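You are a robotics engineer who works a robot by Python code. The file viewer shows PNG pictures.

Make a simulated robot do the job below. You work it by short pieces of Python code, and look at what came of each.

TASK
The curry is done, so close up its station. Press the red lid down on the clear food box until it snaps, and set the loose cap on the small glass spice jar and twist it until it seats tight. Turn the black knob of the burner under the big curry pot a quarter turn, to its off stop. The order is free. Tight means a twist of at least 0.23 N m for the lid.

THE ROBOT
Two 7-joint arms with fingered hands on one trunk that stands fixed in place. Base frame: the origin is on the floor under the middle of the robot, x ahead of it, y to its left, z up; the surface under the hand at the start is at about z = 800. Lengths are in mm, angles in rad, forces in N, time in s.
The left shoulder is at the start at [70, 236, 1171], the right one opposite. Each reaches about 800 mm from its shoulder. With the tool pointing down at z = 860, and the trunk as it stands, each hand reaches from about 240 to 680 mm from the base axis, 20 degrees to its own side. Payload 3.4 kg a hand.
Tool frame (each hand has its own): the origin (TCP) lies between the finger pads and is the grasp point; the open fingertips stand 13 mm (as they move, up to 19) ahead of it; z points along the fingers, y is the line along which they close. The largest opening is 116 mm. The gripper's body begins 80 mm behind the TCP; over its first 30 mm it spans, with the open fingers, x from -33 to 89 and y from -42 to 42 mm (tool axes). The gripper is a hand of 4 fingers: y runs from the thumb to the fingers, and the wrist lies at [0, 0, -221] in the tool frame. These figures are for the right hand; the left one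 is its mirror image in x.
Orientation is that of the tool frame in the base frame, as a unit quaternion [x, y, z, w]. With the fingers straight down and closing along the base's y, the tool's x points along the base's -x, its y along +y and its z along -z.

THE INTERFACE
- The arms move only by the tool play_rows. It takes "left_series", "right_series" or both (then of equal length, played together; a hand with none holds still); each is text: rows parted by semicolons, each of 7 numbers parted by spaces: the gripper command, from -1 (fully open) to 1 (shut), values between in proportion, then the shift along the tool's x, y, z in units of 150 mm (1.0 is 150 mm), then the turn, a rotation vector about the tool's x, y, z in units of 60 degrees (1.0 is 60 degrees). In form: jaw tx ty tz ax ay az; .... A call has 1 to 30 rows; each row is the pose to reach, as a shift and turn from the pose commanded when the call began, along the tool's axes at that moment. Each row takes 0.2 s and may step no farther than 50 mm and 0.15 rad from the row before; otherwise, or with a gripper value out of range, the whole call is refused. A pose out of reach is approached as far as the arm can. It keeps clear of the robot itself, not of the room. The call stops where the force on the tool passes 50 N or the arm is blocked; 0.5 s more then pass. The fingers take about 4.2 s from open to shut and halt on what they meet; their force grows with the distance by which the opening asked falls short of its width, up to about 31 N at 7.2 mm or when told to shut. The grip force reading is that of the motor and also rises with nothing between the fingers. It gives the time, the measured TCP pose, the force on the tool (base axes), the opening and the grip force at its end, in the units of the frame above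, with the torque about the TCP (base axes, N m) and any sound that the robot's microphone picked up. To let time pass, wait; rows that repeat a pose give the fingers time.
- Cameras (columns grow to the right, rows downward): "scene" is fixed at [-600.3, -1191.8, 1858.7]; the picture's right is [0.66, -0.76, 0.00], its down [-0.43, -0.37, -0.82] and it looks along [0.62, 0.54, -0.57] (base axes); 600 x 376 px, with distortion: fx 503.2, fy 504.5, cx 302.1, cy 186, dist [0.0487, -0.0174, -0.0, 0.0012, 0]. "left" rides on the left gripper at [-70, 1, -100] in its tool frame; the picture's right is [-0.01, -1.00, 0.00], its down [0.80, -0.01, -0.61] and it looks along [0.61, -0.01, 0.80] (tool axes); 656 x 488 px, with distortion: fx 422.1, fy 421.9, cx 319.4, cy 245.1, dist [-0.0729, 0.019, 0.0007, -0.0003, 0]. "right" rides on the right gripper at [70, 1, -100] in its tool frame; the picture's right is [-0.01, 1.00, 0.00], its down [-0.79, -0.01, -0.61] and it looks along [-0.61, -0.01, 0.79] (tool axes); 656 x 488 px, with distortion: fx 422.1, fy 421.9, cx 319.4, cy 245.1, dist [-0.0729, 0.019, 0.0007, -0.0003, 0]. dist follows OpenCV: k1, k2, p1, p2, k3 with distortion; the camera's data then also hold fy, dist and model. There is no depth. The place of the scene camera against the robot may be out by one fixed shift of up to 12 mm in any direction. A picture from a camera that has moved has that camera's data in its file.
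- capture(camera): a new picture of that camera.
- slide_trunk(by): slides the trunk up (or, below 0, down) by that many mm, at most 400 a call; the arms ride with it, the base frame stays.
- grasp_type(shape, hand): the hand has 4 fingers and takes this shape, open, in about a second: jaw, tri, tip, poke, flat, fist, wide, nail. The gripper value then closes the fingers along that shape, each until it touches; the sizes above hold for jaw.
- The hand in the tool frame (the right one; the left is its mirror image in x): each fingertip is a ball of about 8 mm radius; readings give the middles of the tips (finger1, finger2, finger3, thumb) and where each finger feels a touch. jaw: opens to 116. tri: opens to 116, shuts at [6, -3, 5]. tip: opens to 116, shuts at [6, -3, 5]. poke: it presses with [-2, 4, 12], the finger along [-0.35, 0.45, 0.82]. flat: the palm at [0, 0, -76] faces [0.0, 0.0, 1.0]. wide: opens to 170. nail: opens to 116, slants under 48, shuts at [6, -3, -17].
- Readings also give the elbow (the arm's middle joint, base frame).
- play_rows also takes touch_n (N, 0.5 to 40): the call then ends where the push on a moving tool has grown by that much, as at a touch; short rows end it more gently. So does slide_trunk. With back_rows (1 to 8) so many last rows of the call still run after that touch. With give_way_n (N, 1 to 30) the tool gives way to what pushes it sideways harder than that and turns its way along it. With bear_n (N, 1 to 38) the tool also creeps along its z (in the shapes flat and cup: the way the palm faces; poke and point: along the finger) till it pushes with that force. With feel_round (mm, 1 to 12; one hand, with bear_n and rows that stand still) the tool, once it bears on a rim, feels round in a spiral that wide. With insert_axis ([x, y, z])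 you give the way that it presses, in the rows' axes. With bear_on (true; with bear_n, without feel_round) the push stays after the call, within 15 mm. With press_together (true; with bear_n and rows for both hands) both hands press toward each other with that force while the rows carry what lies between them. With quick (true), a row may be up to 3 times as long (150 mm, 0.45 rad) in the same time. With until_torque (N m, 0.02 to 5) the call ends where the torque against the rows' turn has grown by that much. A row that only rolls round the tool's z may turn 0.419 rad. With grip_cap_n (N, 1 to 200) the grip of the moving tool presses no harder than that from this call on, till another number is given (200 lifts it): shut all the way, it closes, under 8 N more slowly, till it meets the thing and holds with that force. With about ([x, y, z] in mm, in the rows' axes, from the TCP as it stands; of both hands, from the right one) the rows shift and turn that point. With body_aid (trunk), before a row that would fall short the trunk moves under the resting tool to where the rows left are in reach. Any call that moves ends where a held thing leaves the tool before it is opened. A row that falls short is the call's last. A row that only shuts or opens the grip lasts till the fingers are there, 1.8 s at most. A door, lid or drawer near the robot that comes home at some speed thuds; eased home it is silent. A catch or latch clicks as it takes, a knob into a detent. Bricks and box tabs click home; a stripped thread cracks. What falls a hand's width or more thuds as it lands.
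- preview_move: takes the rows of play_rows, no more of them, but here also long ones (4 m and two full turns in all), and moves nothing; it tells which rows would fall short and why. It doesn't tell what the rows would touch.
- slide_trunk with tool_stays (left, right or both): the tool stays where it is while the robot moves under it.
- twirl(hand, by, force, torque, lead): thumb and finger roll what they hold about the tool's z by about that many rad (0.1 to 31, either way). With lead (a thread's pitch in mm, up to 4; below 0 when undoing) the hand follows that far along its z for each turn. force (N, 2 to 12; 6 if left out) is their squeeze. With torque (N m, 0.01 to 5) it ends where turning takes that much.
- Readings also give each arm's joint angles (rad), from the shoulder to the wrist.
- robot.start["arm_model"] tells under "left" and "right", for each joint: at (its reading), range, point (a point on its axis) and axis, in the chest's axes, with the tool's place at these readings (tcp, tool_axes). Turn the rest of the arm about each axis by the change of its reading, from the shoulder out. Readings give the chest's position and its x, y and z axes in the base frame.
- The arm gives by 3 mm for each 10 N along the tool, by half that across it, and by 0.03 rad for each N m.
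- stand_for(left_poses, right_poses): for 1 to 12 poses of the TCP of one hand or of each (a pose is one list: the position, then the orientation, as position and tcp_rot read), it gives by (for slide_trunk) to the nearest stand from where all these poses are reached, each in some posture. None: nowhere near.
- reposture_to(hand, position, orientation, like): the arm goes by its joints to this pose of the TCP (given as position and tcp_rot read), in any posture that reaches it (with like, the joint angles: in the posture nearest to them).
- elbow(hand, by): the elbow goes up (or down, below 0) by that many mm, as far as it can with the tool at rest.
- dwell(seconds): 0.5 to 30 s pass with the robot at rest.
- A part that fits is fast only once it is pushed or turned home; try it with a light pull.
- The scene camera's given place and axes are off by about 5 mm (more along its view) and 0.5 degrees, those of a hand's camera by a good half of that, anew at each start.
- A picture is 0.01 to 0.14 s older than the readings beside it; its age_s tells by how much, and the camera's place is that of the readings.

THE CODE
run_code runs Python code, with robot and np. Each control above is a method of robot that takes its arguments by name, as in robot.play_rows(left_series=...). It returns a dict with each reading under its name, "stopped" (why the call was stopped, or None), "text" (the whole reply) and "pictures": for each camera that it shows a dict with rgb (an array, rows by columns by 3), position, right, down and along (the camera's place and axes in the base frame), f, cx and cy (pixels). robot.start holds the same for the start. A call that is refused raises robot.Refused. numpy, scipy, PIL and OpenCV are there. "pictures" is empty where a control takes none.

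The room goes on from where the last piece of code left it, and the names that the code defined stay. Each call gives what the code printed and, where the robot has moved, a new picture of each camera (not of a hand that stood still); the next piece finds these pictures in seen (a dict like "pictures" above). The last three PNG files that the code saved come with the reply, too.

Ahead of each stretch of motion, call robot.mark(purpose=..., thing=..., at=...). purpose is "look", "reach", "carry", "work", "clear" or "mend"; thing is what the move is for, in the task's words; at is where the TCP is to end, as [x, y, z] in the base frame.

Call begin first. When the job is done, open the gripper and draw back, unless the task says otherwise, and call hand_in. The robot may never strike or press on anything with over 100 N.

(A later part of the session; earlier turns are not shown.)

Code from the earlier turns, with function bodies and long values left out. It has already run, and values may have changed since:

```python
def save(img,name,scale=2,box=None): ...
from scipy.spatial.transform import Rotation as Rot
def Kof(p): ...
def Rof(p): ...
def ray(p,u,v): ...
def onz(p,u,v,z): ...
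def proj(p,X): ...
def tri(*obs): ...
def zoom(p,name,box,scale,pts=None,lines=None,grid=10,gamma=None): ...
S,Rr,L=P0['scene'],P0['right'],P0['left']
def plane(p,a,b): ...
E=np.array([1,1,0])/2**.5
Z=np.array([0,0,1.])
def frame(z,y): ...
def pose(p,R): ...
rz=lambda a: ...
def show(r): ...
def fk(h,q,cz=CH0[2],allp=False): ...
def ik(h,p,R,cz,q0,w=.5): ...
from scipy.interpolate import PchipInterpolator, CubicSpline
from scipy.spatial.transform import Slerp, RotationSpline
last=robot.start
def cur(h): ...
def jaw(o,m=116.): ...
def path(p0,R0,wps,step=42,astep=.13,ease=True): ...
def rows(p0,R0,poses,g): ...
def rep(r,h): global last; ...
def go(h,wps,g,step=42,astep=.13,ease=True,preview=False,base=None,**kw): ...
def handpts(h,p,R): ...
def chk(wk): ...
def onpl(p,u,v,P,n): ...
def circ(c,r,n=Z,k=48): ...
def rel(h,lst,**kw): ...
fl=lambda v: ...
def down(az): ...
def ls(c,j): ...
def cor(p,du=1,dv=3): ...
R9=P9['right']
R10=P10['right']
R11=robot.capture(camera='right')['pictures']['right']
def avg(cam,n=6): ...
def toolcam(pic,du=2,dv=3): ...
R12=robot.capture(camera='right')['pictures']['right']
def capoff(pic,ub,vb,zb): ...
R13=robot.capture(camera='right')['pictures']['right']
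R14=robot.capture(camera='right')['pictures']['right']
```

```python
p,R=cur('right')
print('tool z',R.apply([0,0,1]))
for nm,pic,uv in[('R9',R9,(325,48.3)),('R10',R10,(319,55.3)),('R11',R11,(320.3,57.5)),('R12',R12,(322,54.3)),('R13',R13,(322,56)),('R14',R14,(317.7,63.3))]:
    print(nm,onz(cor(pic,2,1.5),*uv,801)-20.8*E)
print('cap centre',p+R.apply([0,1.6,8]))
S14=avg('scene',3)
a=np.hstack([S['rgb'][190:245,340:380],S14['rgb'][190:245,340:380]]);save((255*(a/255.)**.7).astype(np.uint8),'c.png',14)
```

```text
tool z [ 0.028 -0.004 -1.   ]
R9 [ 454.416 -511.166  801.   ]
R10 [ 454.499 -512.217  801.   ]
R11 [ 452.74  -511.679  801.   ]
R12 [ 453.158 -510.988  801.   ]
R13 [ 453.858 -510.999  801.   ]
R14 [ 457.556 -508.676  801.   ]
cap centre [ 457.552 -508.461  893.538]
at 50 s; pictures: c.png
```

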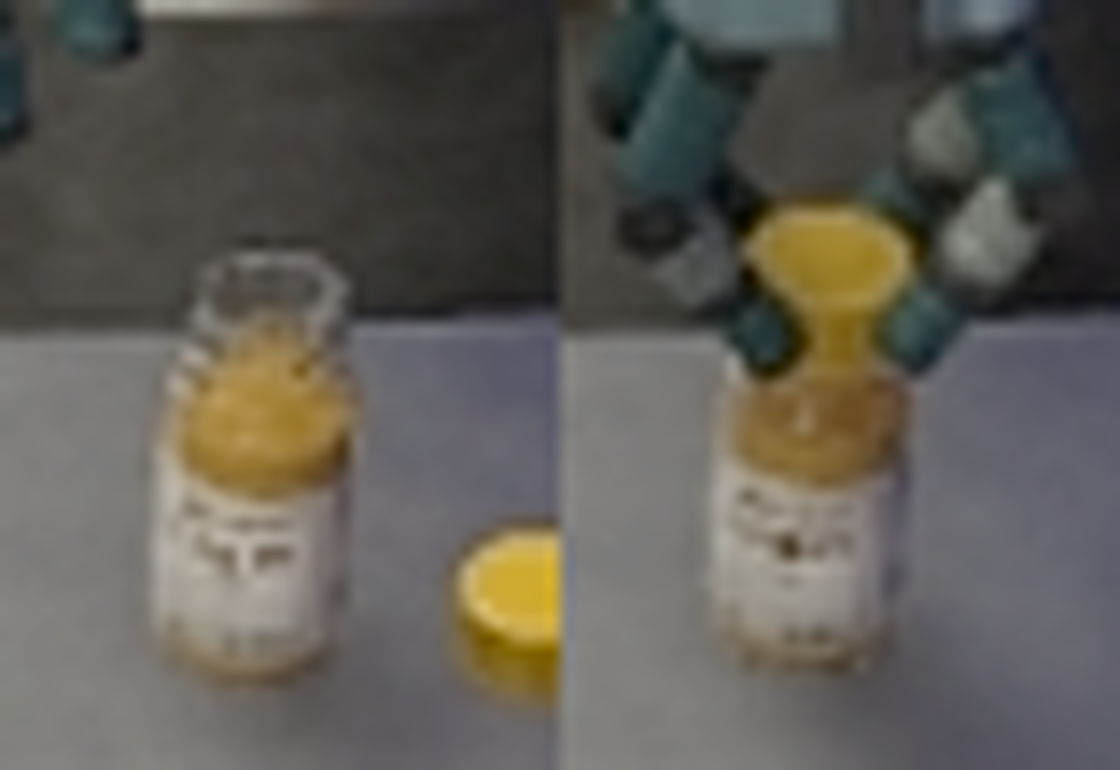

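```python
robot.mark(purpose='work',thing='cap of the spice jar',at=fl(p))
Rl=R.inv()*down(45)
ang=np.r_[0,np.cumsum([.06,.12]+[.19]*27)]
def unwrap_rv(Rs):
    out=[];prev=np.zeros(3)
    for X in Rs:
        v=X.as_rotvec();a=np.linalg.norm(v)
        if a>1e-9:
            c=[v/a*(a+2*np.pi*k) for k in(-1,0,1)];v=min(c,key=lambda x:np.linalg.norm(x-prev))
        out.append(v);prev=v
    return out
co=[0,1.6,8]
r=rel('right',[(1,[0,0,0],Rl.as_rotvec())],about=co)
pa,Ra=cur('right')
r=rel('right',[(1,[0,0,0],[0,0,a]) for a in ang],about=co,bear_n=18,until_torque=.14,grip_cap_n=31)
def az(R): x=R.apply([1,0,0]);return np.degrees(np.arctan2(x[1],x[0]))
p,R=cur('right');print(az(R),R.apply([0,0,1]))
S15=avg('scene',3)
a=np.hstack([S14['rgb'][190:245,340:380],S15['rgb'][190:245,340:380]]);save((255*(a/255.)**.7).astype(np.uint8),'c.png',14)
```

```text
time_s: 50.7
right_position: [456.3, -507.1, 901.6]
right_tcp_rot: [0.924, 0.383, 0.001, 0.001]
right_wrist_force: [1.1, -1.2, 2.7]
right_ft_torque: [-0.01, -0.06, 0.01]
right_opening: 18.4
right_finger_force: 24.5
right_shape: jaw
right_fingertips: [[18.9, 16.3, 2.7], [-19.2, 16.5, 3.0], [-19.6, -13.8, 2.9], [18.9, -12.3, 3.1]]
right_touch: [[14.7, 13.1, 2.4], [-15.8, 12.4, 3.0], [-14.9, -11.7, 2.5], [16.2, -10.0, 2.8]]
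right_joint angles: [-0.44, 2.054, 0.457, 1.318, -1.145, 1.644, -2.379]
right_elbow: [149.4, -471.5, 1086.3]
right joints allow a turn about the tool's z of: [5.585, -0.524]
chest position: [1.7, -1.4, 974.9]
time_s: 57.4
right_position: [455.8, -508.0, 898.1]
right_tcp_rot: [0.566, 0.824, 0.002, 0.002]
right_wrist_force: [-0.4, 1.2, 5.0]
right_ft_torque: [0.07, 0.03, -0.03]
right_opening: 18.9
right_finger_force: 30.8
right_shape: jaw
right_fingertips: [[18.4, 14.9, 3.2], [-18.9, 15.3, 3.3], [-19.6, -13.8, 2.9], [19.8, -11.8, 2.3]]
right_touch: [[15.1, 12.1, 2.9], [-15.3, 12.2, 2.8], [-14.4, -10.0, 3.7], [17.1, -9.7, 1.6]]
right_joint angles: [-0.368, 2.567, -0.253, 1.314, -0.424, 1.299, 2.41]
right_elbow: [178.8, -390.0, 1177.1]
right joints allow a turn about the tool's z of: [0.524, -5.76]
chest position: [1.2, -0.9, 974.7]
stopped in row 30 (right hand): the torque grew by the amount asked; the commanded pose is now the measured one
111.03001932992065 [ 0.006  0.001 -1.   ]
at 58 s; pictures: scene, right, c.png
```

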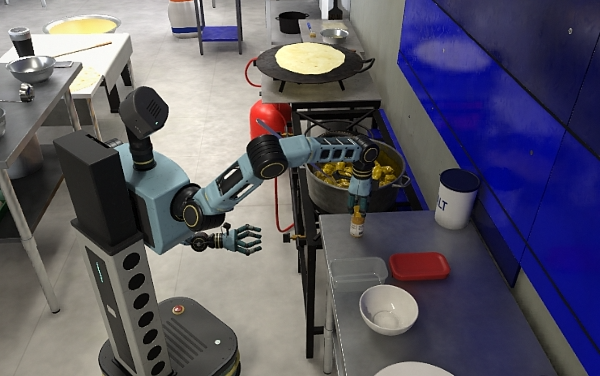

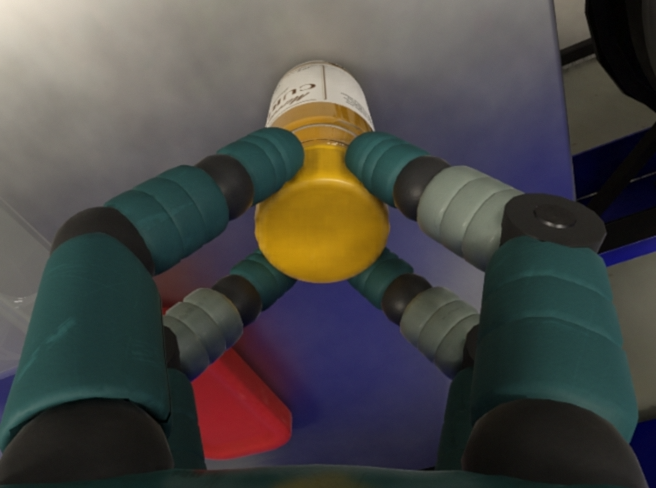

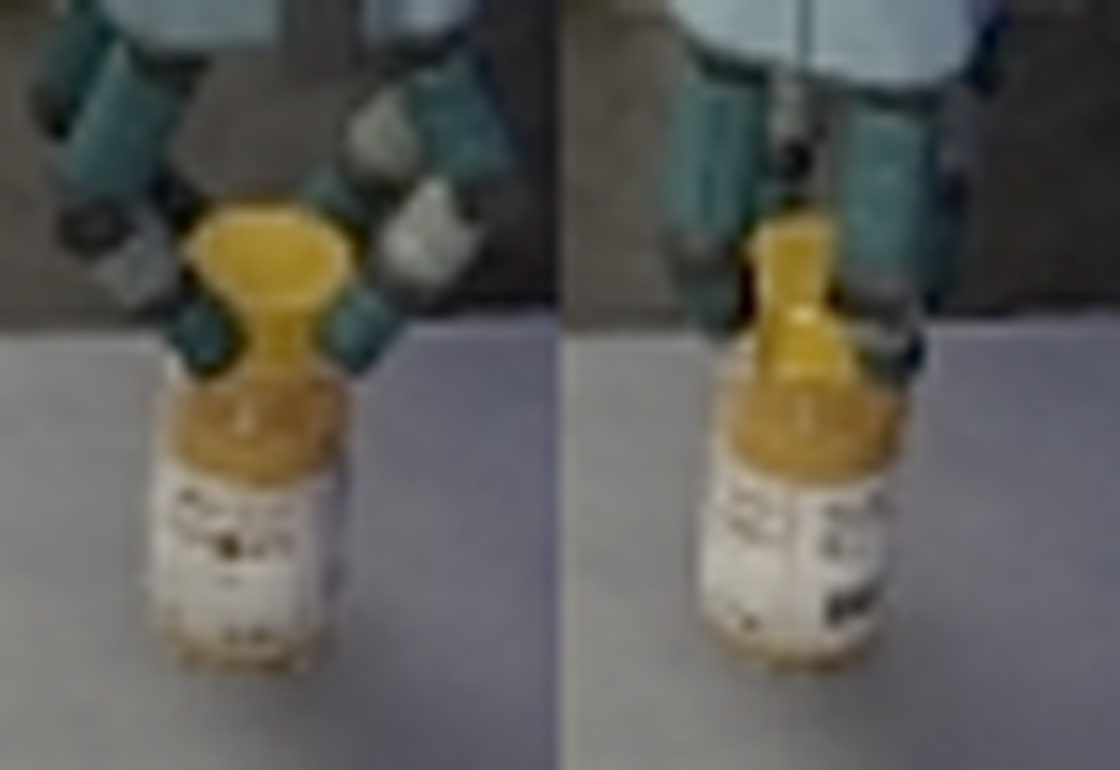

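```python
P15=dict(seen);R15=P15['right']
H=np.array([420,-335,935.])
robot.mark(purpose='carry',thing='small glass spice jar',at=fl(H))
r=rel('right',[(1,[0,0,-z]) for z in(3,8,14,18)])
S16=avg('scene',3)
a=np.hstack([S15['rgb'][185:245,340:380],S16['rgb'][185:245,340:380]]);save((255*(a/255.)**.7).astype(np.uint8),'c.png',14)
```

```text
time_s: 59.0
right_position: [456.9, -506.6, 913.9]
right_tcp_rot: [0.564, 0.826, 0.001, 0.003]
right_wrist_force: [0.0, 0.2, -1.5]
right_ft_torque: [-0.02, 0.01, 0.01]
right_opening: 18.9
right_finger_force: 31.2
right_shape: jaw
right_fingertips: [[18.4, 14.9, 3.2], [-18.9, 15.3, 3.3], [-19.6, -13.8, 2.9], [19.8, -11.8, 2.3]]
right_touch: [[15.3, 13.1, 3.6], [-14.2, 12.4, 3.3], [-14.3, -11.1, 2.9], [17.2, -9.6, 2.2]]
right_joint angles: [-0.335, 2.51, -0.169, 1.292, -0.527, 1.368, 2.463]
right_elbow: [170.0, -402.7, 1171.4]
right joints allow a turn about the tool's z of: [0.524, -5.76]
chest position: [1.9, -1.5, 974.9]
at 59 s; pictures: scene, right, c.png
```

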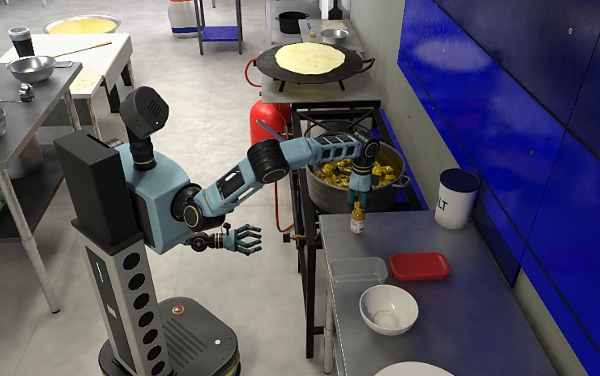

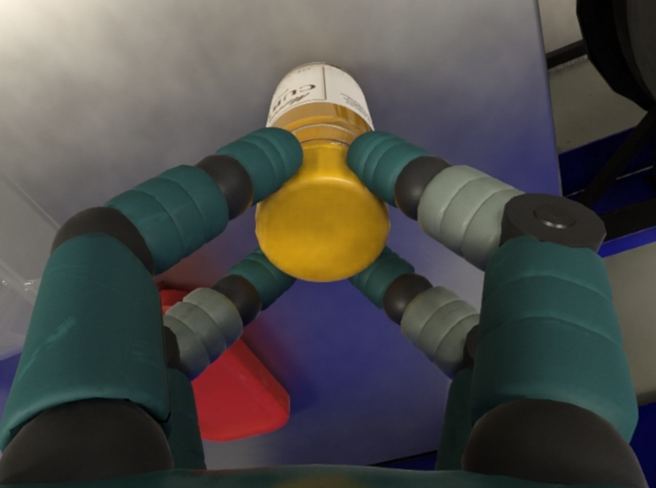

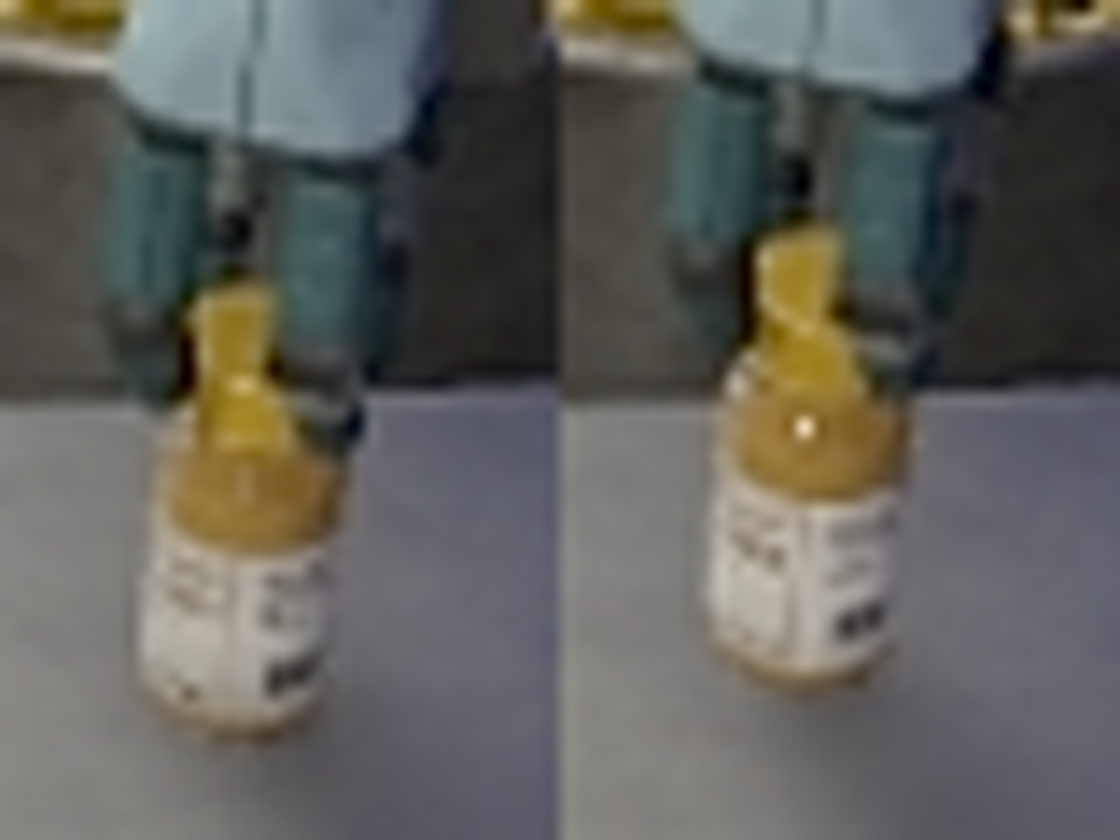

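```python
P16=dict(seen)
def pathn(p0,R0,wps,n,step=42,astep=.13):
    ps=[np.array(p0,float)]+[np.array(w[0],float) for w in wps];Rs=[R0]+[w[1] for w in wps]
    d=[max(np.linalg.norm(b-a)/step,(Rb*Ra.inv()).magnitude()/astep,1e-3) for a,b,Ra,Rb in zip(ps,ps[1:],Rs,Rs[1:])]
    t=np.r_[0,np.cumsum(d)];fp=PchipInterpolator(t,np.array(ps));fr=Slerp(t,Rot.concatenate(Rs))
    w=np.ones(n);w[0]=w[-1]=.45;w[1]=w[-2]=.8
    return [(fp(x),fr(x)) for x in np.minimum(np.cumsum(w)/w.sum()*t[-1],t[-1])]
pr,Rr_=cur('right');pl,Rl_=cur('left')
H=np.array([425,-345,935.])
dL=np.array([.42,-.907,0]);dL/=np.linalg.norm(dL)
RL=frame(dL,np.cross(dL,-Z));print(RL.apply([1,0,0]))
G=H-61*Z
wr=[([446,-440,932],down(186)),(H,down(261))]
wl=[([392,-135,760],Slerp([0,1],Rot.concatenate([Rl_,RL]))(.6)),(G-65*dL,RL)]
n=21
psr=pathn(pr,Rr_,wr,n);psl=pathn(pl,Rl_,wl,n)
print(robot.preview_move(right_series=rows(pr,Rr_,psr+psr[-1:],1),left_series=rows(pl,Rl_,psl+[(G,RL)],jaw(70)))['text'])
q=np.array(last['left_joint angles'])
for p,R in psl[::3]+[(G,RL)]:
    q,e=ik('left',p,R,975,q);print(p.round(),q.round(2),e,fk('left',q,975,allp=True)[3].round())
q=np.array(last['right_joint angles'])
for p,R in psr[::4]:
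    q,e=ik('right',p,R,975,q);print(p.round(),q.round(2),e)
```

```text
[ 0.  0. -1.]
every row is in reach
left fingertips at the last pose, as now bent (base frame): [[454.0, -337.0, 893.0], [454.0, -337.0, 855.0], [400.0, -362.0, 855.0], [400.0, -362.0, 893.0]]
right fingertips at the last pose, as now bent (base frame): [[407.0, -364.0, 932.0], [413.0, -326.0, 932.0], [441.0, -331.0, 932.0], [433.0, -369.0, 933.0]]
[405. -93. 586.] [ 0.02  0.3  -1.01  1.49 -2.44 -0.36 -2.16] 0.0 [ 89. 293. 707.]
[399. -99. 645.] [-0.06  0.33 -0.91  1.75 -2.43 -0.13 -2.2 ] 0.0 [ 71. 304. 708.]
[ 394. -113.  703.] [-0.11  0.28 -0.82  1.94 -2.46  0.11 -2.19] 0.0 [ 60. 293. 706.]
[ 392. -132.  752.] [-0.09  0.2  -0.79  2.04 -2.51  0.31 -2.15] 0.0 [ 64. 272. 702.]
[ 392. -159.  795.] [-0.05  0.08 -0.78  2.07 -2.58  0.48 -2.1 ] 0.0 [ 75. 237. 700.]
[ 393. -203.  832.] [ 0.01 -0.1  -0.81  2.01 -2.67  0.6  -2.05] 0.0 [ 93. 188. 705.]
[ 396. -260.  863.] [ 0.1  -0.3  -0.85  1.86 -2.74  0.65 -2.02] 0.0 [114. 137. 723.]
[ 425. -345.  874.] [ 0.52 -0.38 -0.99  1.43 -2.84  0.44 -1.61] 1.5 [204. 113. 770.]
[ 457. -504.  915.] [-0.35  2.5  -0.15  1.28 -0.54  1.37  2.41] 0.0
[ 453. -481.  924.] [-0.29  2.46 -0.06  1.36 -0.63  1.41  2.02] 0.0
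[ 448. -452.  931.] [-0.24  2.41  0.04  1.45 -0.72  1.45  1.61] 0.0
[ 442. -419.  933.] [-0.2   2.36  0.14  1.55 -0.79  1.48  1.22] 0.0
[ 433. -380.  935.] [-0.19  2.32  0.25  1.66 -0.85  1.5   0.83] 0.0
[ 425. -345.  935.] [-0.21  2.29  0.36  1.75 -0.87  1.52  0.53] 0.0
at 59 s; pictures: scene
```

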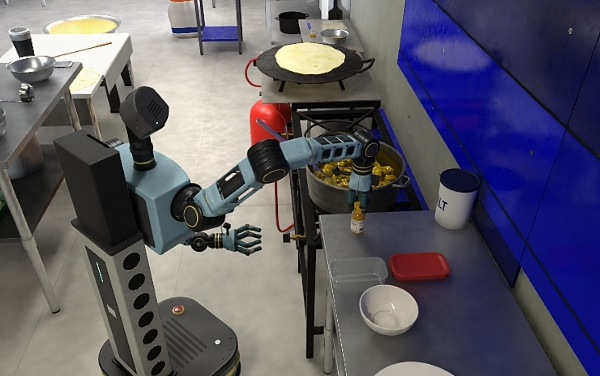

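```python
H=np.array([430,-315,935.])
dL=np.array([.35,-.937,0]);dL/=np.linalg.norm(dL)
RL=frame(dL,np.cross(dL,-Z));G=H-61*Z
wr=[([448,-425,932],down(186)),(H,down(261))]
wl=[([400,-125,760],Slerp([0,1],Rot.concatenate([Rl_,RL]))(.6)),(G-65*dL,RL)]
psr=pathn(pr,Rr_,wr,n);psl=pathn(pl,Rl_,wl,n)
t=robot.preview_move(right_series=rows(pr,Rr_,psr+psr[-1:],1),left_series=rows(pl,Rl_,psl+[(G,RL)],jaw(70)))['text'];print(t)
q=np.array(last['left_joint angles'])
for p,R in psl[::3]+[(G,RL)]: q,e=ik('left',p,R,975,q)
print(q,e)
if t.startswith('every row'):
    robot.mark(purpose='carry',thing='small glass spice jar',at=fl(H))
    r=rep(robot.play_rows(right_series=rows(pr,Rr_,psr,1),left_series=rows(pl,Rl_,psl,jaw(72))),'both')
```

```text
every row is in reach
left fingertips at the last pose, as now bent (base frame): [[460.0, -309.0, 893.0], [460.0, -309.0, 855.0], [404.0, -330.0, 855.0], [404.0, -330.0, 893.0]]
right fingertips at the last pose, as now bent (base frame): [[412.0, -334.0, 932.0], [418.0, -296.0, 932.0], [446.0, -301.0, 932.0], [438.0, -339.0, 933.0]]
[ 0.44  -0.345 -0.869  1.525 -2.527  0.537 -1.982] 0.0
time_s: 64.1
left_position: [407.3, -255.2, 873.1]
left_tcp_rot: [0.405, 0.581, -0.4, 0.581]
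left_wrist_force: [-0.9, -0.1, -0.2]
left_ft_torque: [-0.01, 0.0, 0.02]
left_opening: 71.2
left_finger_force: 0.1
left_shape: jaw
left_fingertips: [[-18.5, 42.2, 5.2], [19.2, 43.0, 5.3], [18.2, -44.0, 4.9], [-18.9, -43.7, 5.5]]
left_joint angles: [0.379, -0.115, -0.906, 1.841, -2.562, 0.602, -1.833]
left_elbow: [185.4, 182.0, 732.8]
right_position: [428.6, -317.9, 936.4]
right_tcp_rot: [-0.648, 0.762, -0.001, 0.004]
right_wrist_force: [-0.1, 0.1, -1.3]
right_ft_torque: [-0.01, 0.0, -0.01]
right_opening: 18.8
right_finger_force: 31.1
right_shape: jaw
right_fingertips: [[18.4, 14.9, 3.2], [-18.9, 15.3, 3.3], [-19.6, -13.8, 2.9], [19.8, -11.8, 2.3]]
right_touch: [[15.1, 13.3, 3.0], [-15.4, 13.2, 3.8], [-15.2, -11.4, 2.9], [16.5, -8.2, 2.7]]
right_joint angles: [-0.284, 2.26, 0.513, 1.784, -0.902, 1.548, 0.648]
right_elbow: [146.4, -437.4, 1146.1]
left joints allow a turn about the tool's z of: [1.92, 0.0]
right joints allow a turn about the tool's z of: [2.443, -3.665]
trunk travel left (down, up): [-481.0, 459.0]
chest position: [2.1, -2.4, 975.1]
chest axes: [[1.0, 0.0, -0.0021], [0.0, 1.0, 0.0018], [0.0021, -0.0018, 1.0]]
at 64 s; pictures: scene, right, left
```

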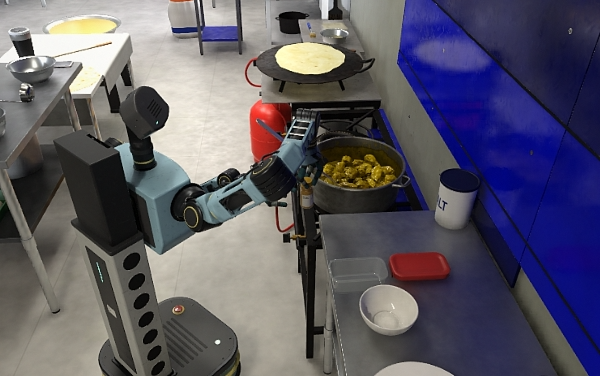

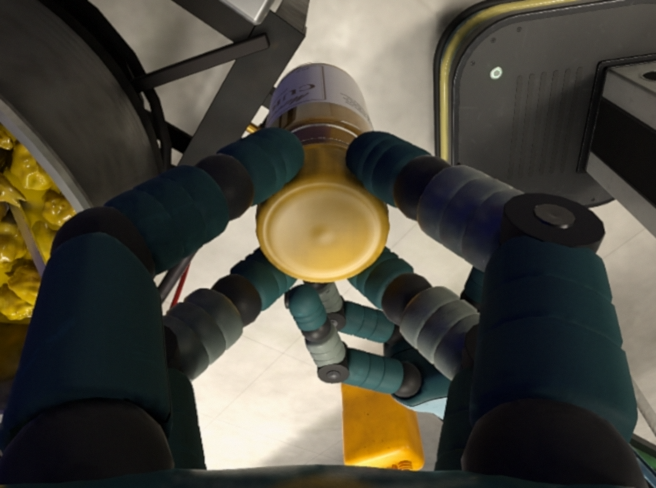

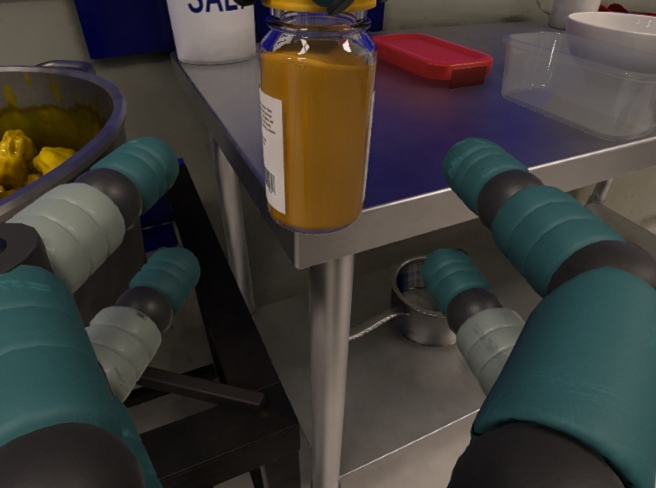

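```python
P17=dict(seen);L17=P17['left']
def corL(pic):
    q=dict(pic);q['position']=pic['position']+3.0*np.array(pic['right'])-.7*np.array(pic['down']);return q
pr,Rr_=cur('right');pl,Rl_=cur('left')
top=pr+Rr_.apply([0,1.6,8]);bot=pr+Rr_.apply([0,.3,98.5]);print(top,bot,Rl_.inv().apply(top-pl),Rl_.inv().apply(bot-pl))
zoom(corL(L17),'a.png',(235,0,405,250),4,gamma=.7,grid=20,lines=[circ(top-7*Z,18.8),circ(bot+2*Z,21),circ(bot+(top-bot)*.75,21)])
zoom(L17,'b.png',(365,20,505,100),9,gamma=.6,grid=10)
zoom(L17,'c.png',(490,15,656,150),8,gamma=.7,grid=10)
```

```text
[ 427.08  -317.614  928.39 ] [ 429.032 -317.491  837.901] [-55.571  -3.092  65.161] [34.923 -1.748 66.097]
at 64 s; pictures: a.png, b.png, c.png
```

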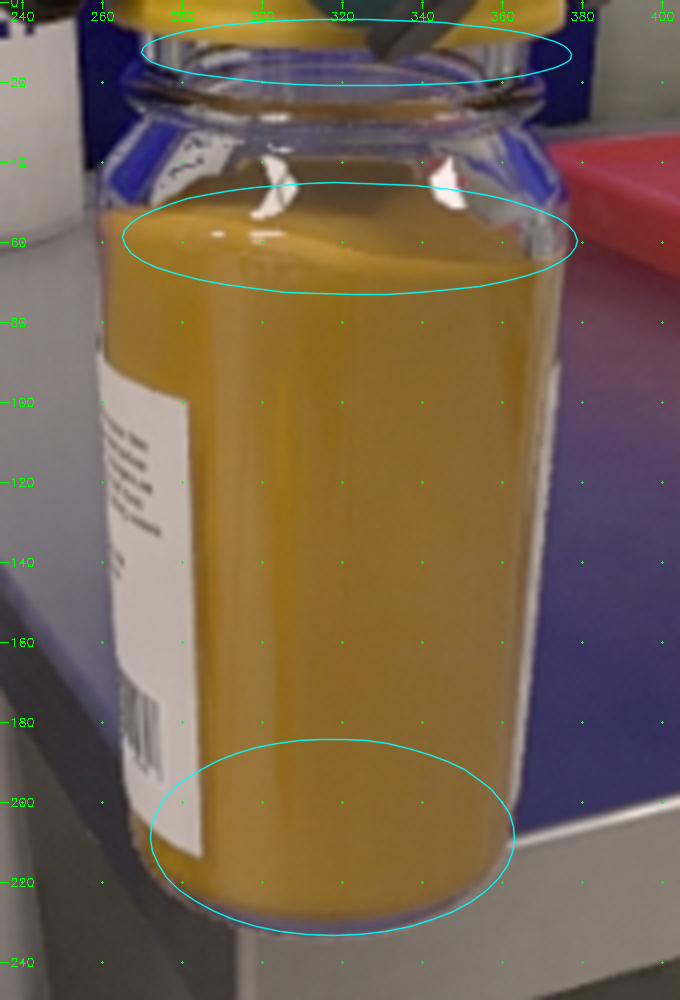

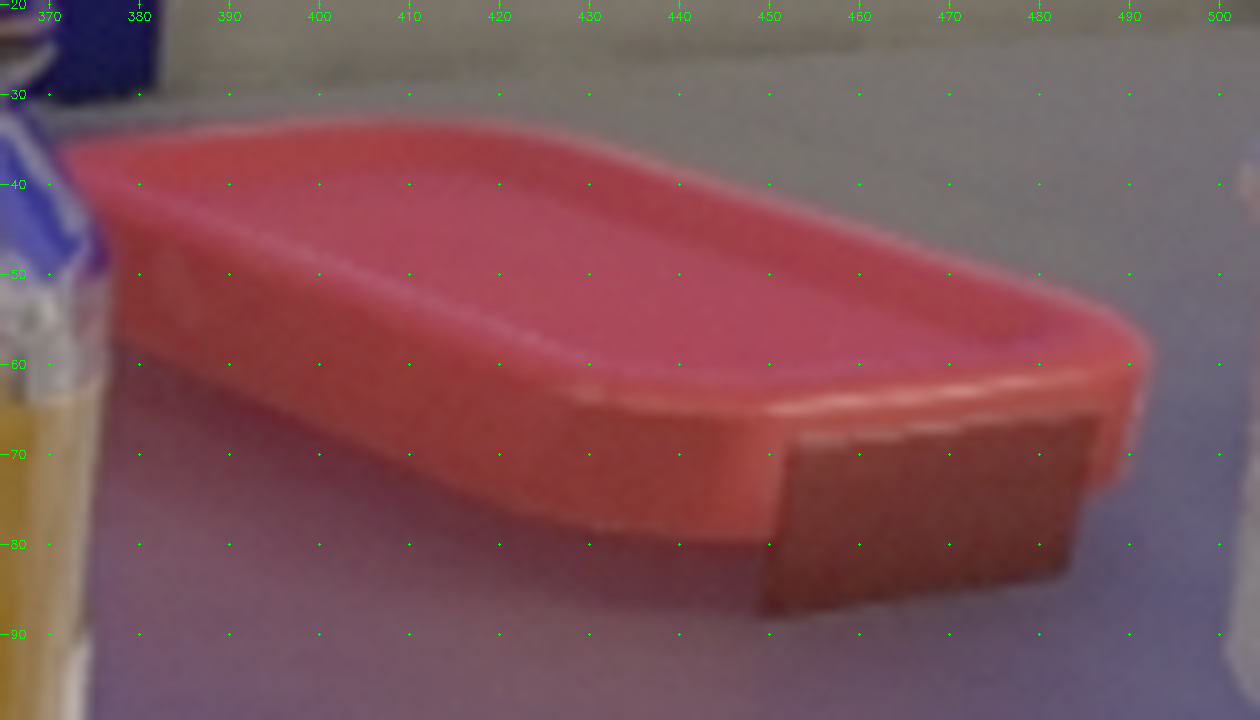

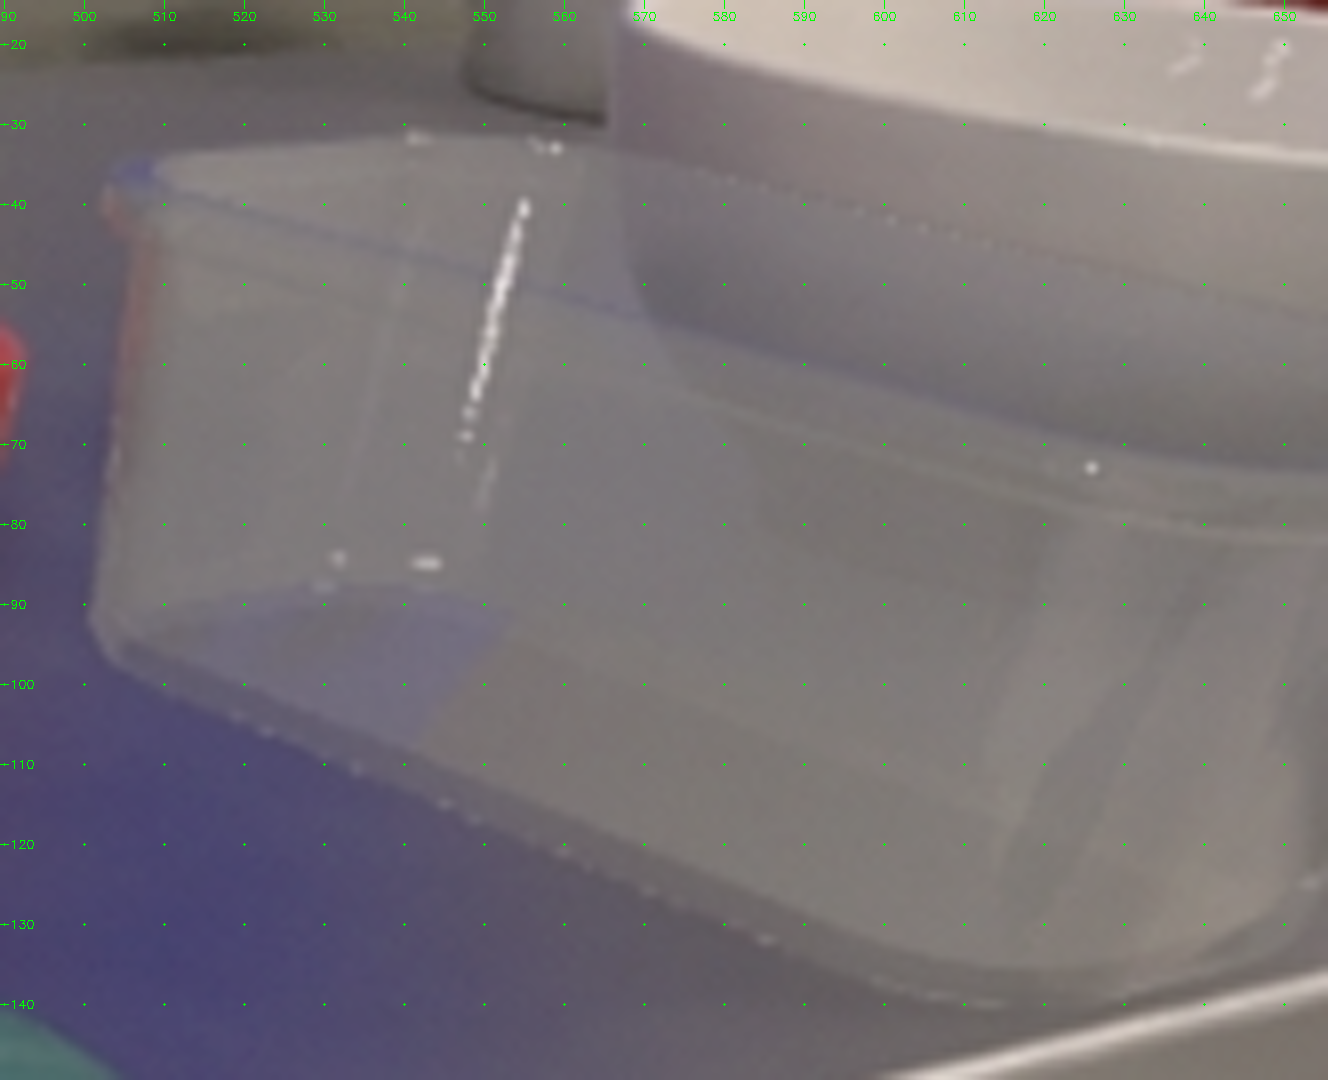

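```python
tg=pl+Rl_.apply([-1,-1.2,61.5])
robot.mark(purpose='reach',thing='small glass spice jar',at=fl(tg))
r=go('left',[(tg,Rl_)],jaw(64),step=14)
L18=robot.capture(camera='left')['pictures']['left'];R18=robot.capture(camera='right')['pictures']['right']
pr,Rr_=cur('right');pl,Rl_=cur('left')
print(Rl_.inv().apply(top-pl),Rl_.inv().apply(bot-pl))
zoom(corL(L18),'a.png',(160,0,470,350),3,gamma=.7,grid=20,lines=[circ(top-7*Z,18.8),circ(bot+2*Z,21),circ(bot+(top-bot)*.75,21)])
ft=pl+Rl_.apply(last['left_fingertips'])
zoom(cor(R18,2,1.5),'b.png',(160,0,470,350),3,gamma=.7,grid=20,lines=[circ(f,8,f-R18['position']) for f in ft])
```

```text
time_s: 65.7
left_position: [428.9, -312.9, 876.3]
left_tcp_rot: [0.404, 0.581, -0.401, 0.581]
left_wrist_force: [0.5, -0.3, 0.1]
left_ft_torque: [-0.03, -0.01, -0.03]
left_opening: 62.8
left_finger_force: 0.0
left_shape: jaw
left_fingertips: [[-18.1, 39.9, 4.1], [18.8, 39.1, 4.6], [19.1, -39.4, 3.8], [-19.2, -39.9, 3.8]]
left_joint angles: [0.618, -0.197, -1.033, 1.569, -2.644, 0.447, -1.592]
left_elbow: [236.0, 158.5, 770.8]
left joints allow a turn about the tool's z of: [1.92, 0.0]
chest position: [2.4, -2.5, 974.8]
[-52.11   -3.179   3.648] [38.383 -1.624  4.438]
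at 66 s; pictures: scene, left, a.png, b.png
```

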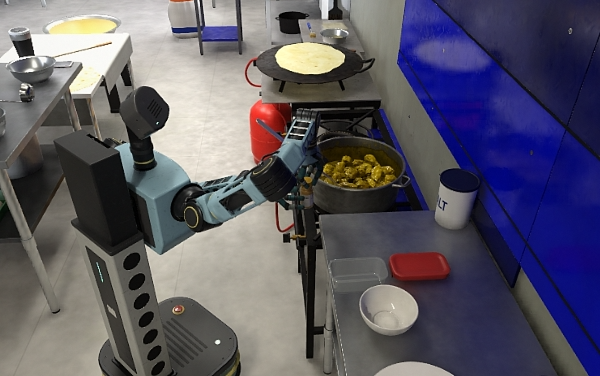

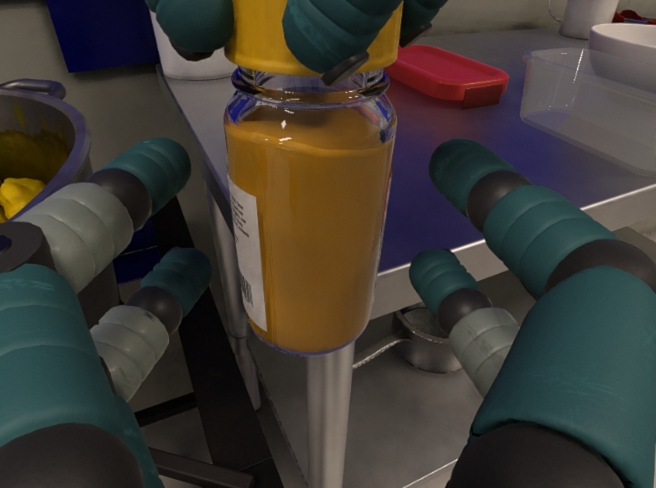

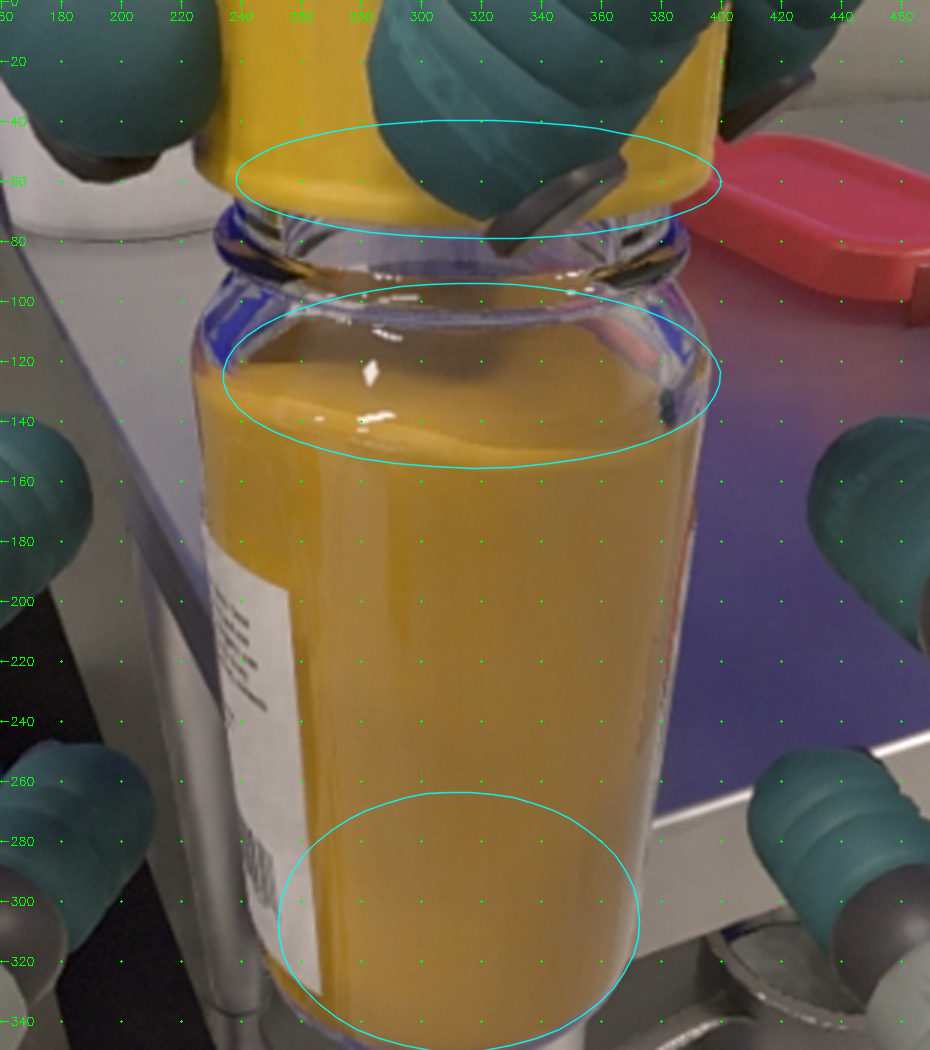

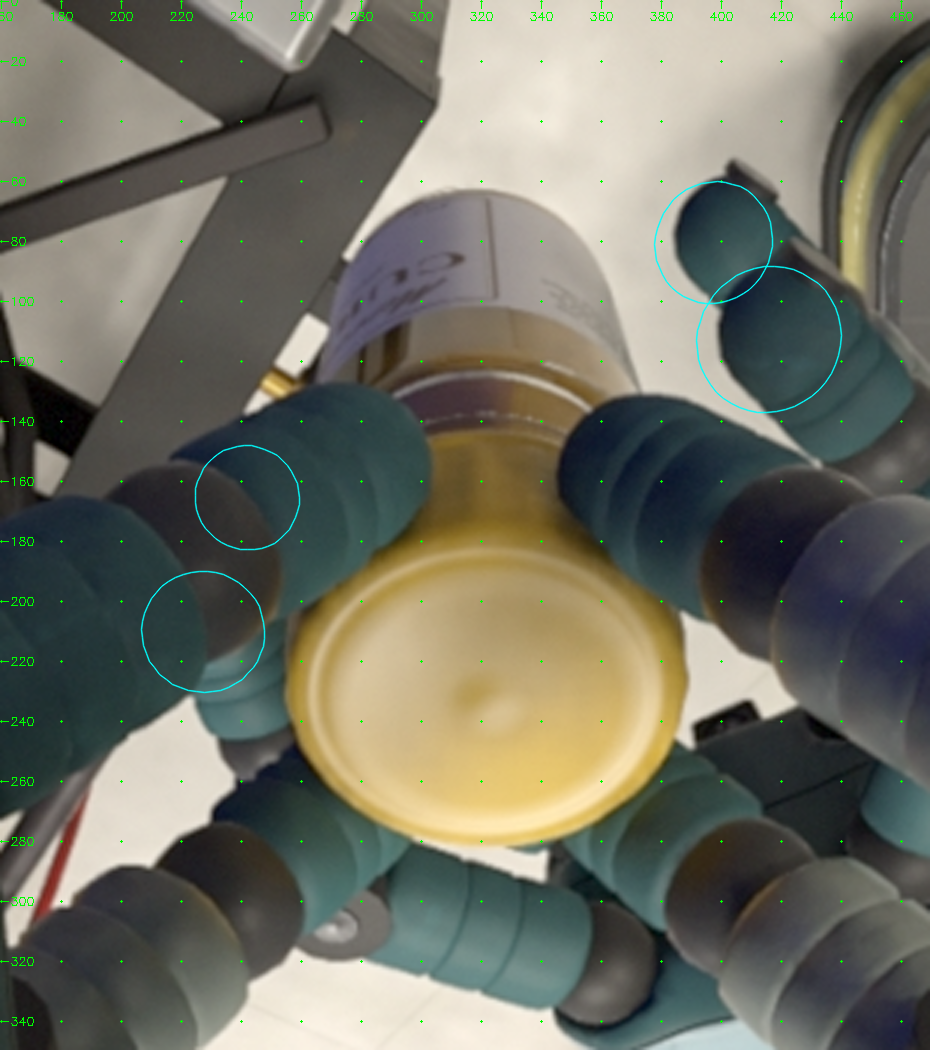

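```python
r=rel('left',[(1,[0,.3,0])]*2,grip_cap_n=31)
print(r['right_wrist_force'],r['right_ft_torque'],r['right_position'])
```

```text
time_s: 67.5
left_position: [428.8, -312.4, 875.4]
left_tcp_rot: [0.405, 0.581, -0.401, 0.581]
left_wrist_force: [0.0, -1.1, -0.4]
left_ft_torque: [0.08, -0.02, 0.01]
left_opening: 37.3
left_finger_force: 31.0
left_shape: jaw
left_fingertips: [[-19.2, 25.2, 5.2], [19.2, 26.1, 4.1], [18.8, -25.3, 4.2], [-19.7, -24.8, 4.2]]
left_touch: [[-18.8, 21.8, 5.4], [18.9, 20.3, 3.9], [19.0, -21.3, 4.5], [-18.9, -21.0, 4.3]]
left_joint angles: [0.62, -0.201, -1.033, 1.564, -2.646, 0.447, -1.592]
left_elbow: [236.0, 158.5, 770.8]
left joints allow a turn about the tool's z of: [1.92, 0.0]
chest position: [2.4, -2.5, 974.8]
[0.7, 1.2, -1.0] [-0.02, 0.03, -0.04] [428.8, -316.7, 937.0]
at 68 s; pictures: scene, left
```

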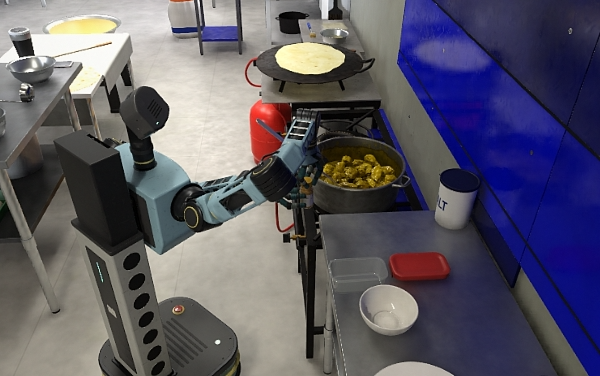

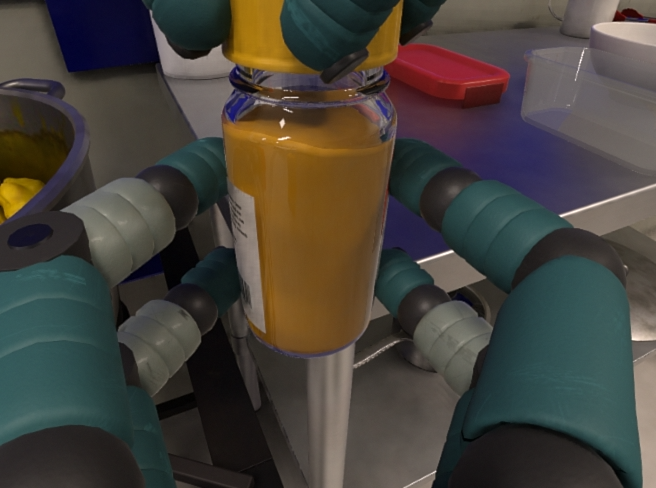

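```python
P19=dict(seen)
pa,Ra=cur('right')
robot.mark(purpose='work',thing='cap of the spice jar',at=fl(pa))
ang=np.cumsum([.03]+[.05]*29)
r=rel('right',[(1,[0,0,a*.5],[0,0,a]) for a in ang],about=[0,1.4,8],until_torque=.33)
p,R=cur('right');print((Ra.inv()*R).as_rotvec(),r['left_wrist_force'],r['left_ft_torque'],r['left_touch'])
L20=robot.capture(camera='left')['pictures']['left']
save(np.hstack([P19['left']['rgb'][0:370,170:450],L20['rgb'][0:370,170:450]]),'a.png',2.5)
```

```text
time_s: 69.6
right_position: [428.4, -316.8, 936.6]
right_tcp_rot: [-0.568, 0.823, 0.001, 0.004]
right_wrist_force: [1.4, 0.1, -1.8]
right_ft_torque: [-0.01, -0.03, 0.14]
right_opening: 18.9
right_finger_force: 30.8
right_shape: jaw
right_fingertips: [[18.4, 14.9, 3.2], [-18.9, 15.3, 3.3], [-19.6, -13.8, 2.9], [19.8, -11.8, 2.3]]
right_touch: [[15.8, 12.9, 3.6], [-14.6, 13.2, 1.8], [-15.2, -11.6, 3.1], [17.0, -9.0, 1.9]]
right_joint angles: [-0.278, 2.272, 0.496, 1.78, -0.888, 1.539, 0.84]
right_elbow: [144.7, -434.5, 1151.0]
right joints allow a turn about the tool's z of: [2.269, -4.014]
chest position: [2.4, -2.6, 975.0]
stopped in row 6 (right hand): the torque grew by the amount asked; the commanded pose is now the measured one
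[-0.002  0.001  0.198] [-0.8, 0.6, -0.5] [0.01, -0.02, -0.16] [[-19.1, 20.7, 5.0], [19.2, 22.3, 3.5], [18.7, -20.8, 4.0], [-18.6, -19.2, 3.1]]
at 70 s; pictures: scene, right, left, a.png
```

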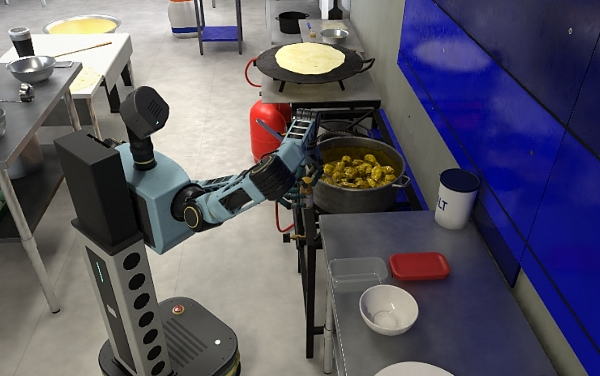

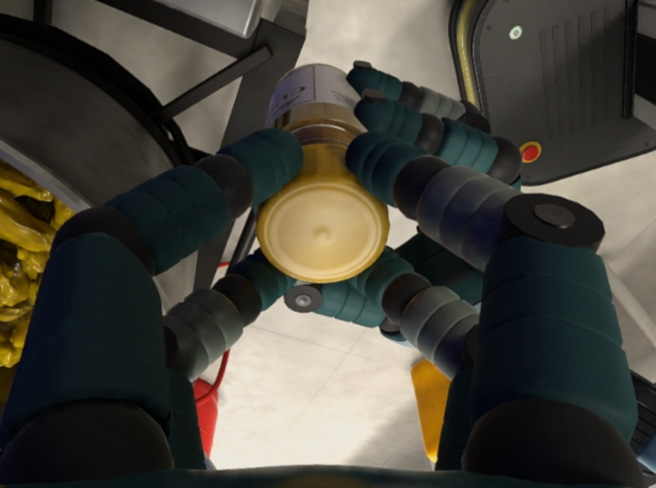

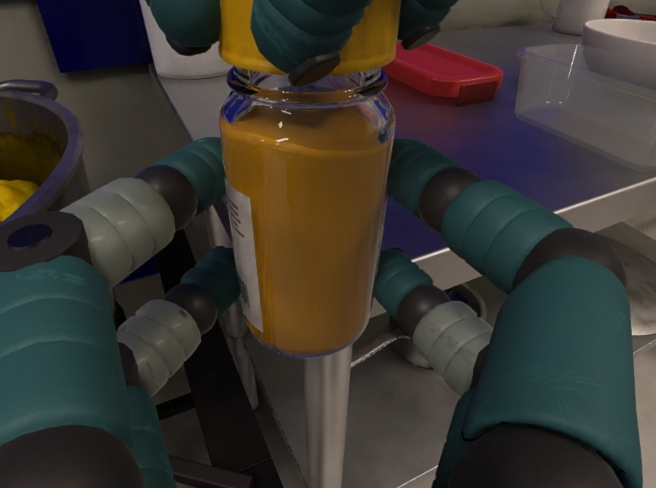

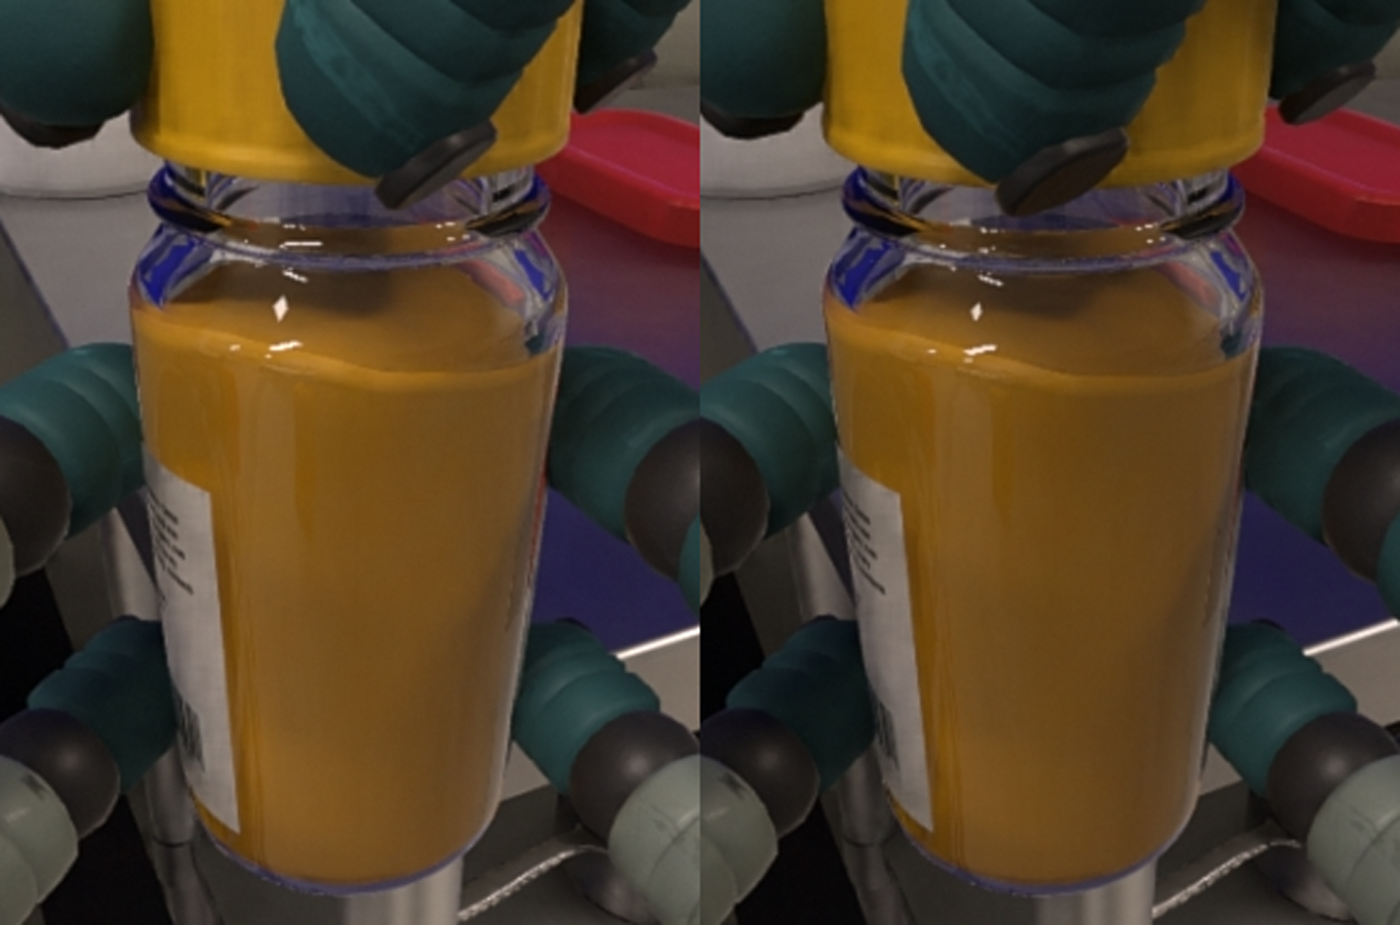

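```python
pb,Rb=cur('right')
r=rel('right',[(1,[0,0,0],[0,0,a]) for a in(.02,.04,.055,.065)],about=[0,1.4,8],until_torque=.3)
p,R=cur('right');print((Rb.inv()*R).as_rotvec(),r['left_wrist_force'],r['left_ft_torque'],r['left_touch'])
```

```text
time_s: 70.8
right_position: [429.0, -317.5, 936.0]
right_tcp_rot: [-0.541, 0.841, 0.0, 0.004]
right_wrist_force: [0.8, 0.2, -0.3]
right_ft_torque: [0.01, 0.0, 0.38]
right_opening: 19.2
right_finger_force: 31.0
right_shape: jaw
right_fingertips: [[18.4, 14.9, 3.2], [-19.1, 16.2, 3.0], [-19.6, -13.8, 2.9], [19.8, -11.8, 2.3]]
right_touch: [[14.7, 13.0, 3.2], [-15.3, 12.7, 2.5], [-15.7, -10.6, 3.8], [17.7, -8.0, 2.1]]
right_joint angles: [-0.267, 2.278, 0.482, 1.784, -0.883, 1.532, 0.899]
right_elbow: [143.5, -435.9, 1147.6]
right joints allow a turn about the tool's z of: [2.269, -4.014]
chest position: [2.4, -2.6, 975.0]
[0.002 0.001 0.065] [-0.4, -0.2, -0.5] [0.03, -0.01, -0.39] [[-18.8, 20.3, 4.8], [19.2, 22.4, 4.0], [18.6, -20.0, 4.0], [-18.5, -20.3, 2.6]]
at 71 s; pictures: scene, right, left
```

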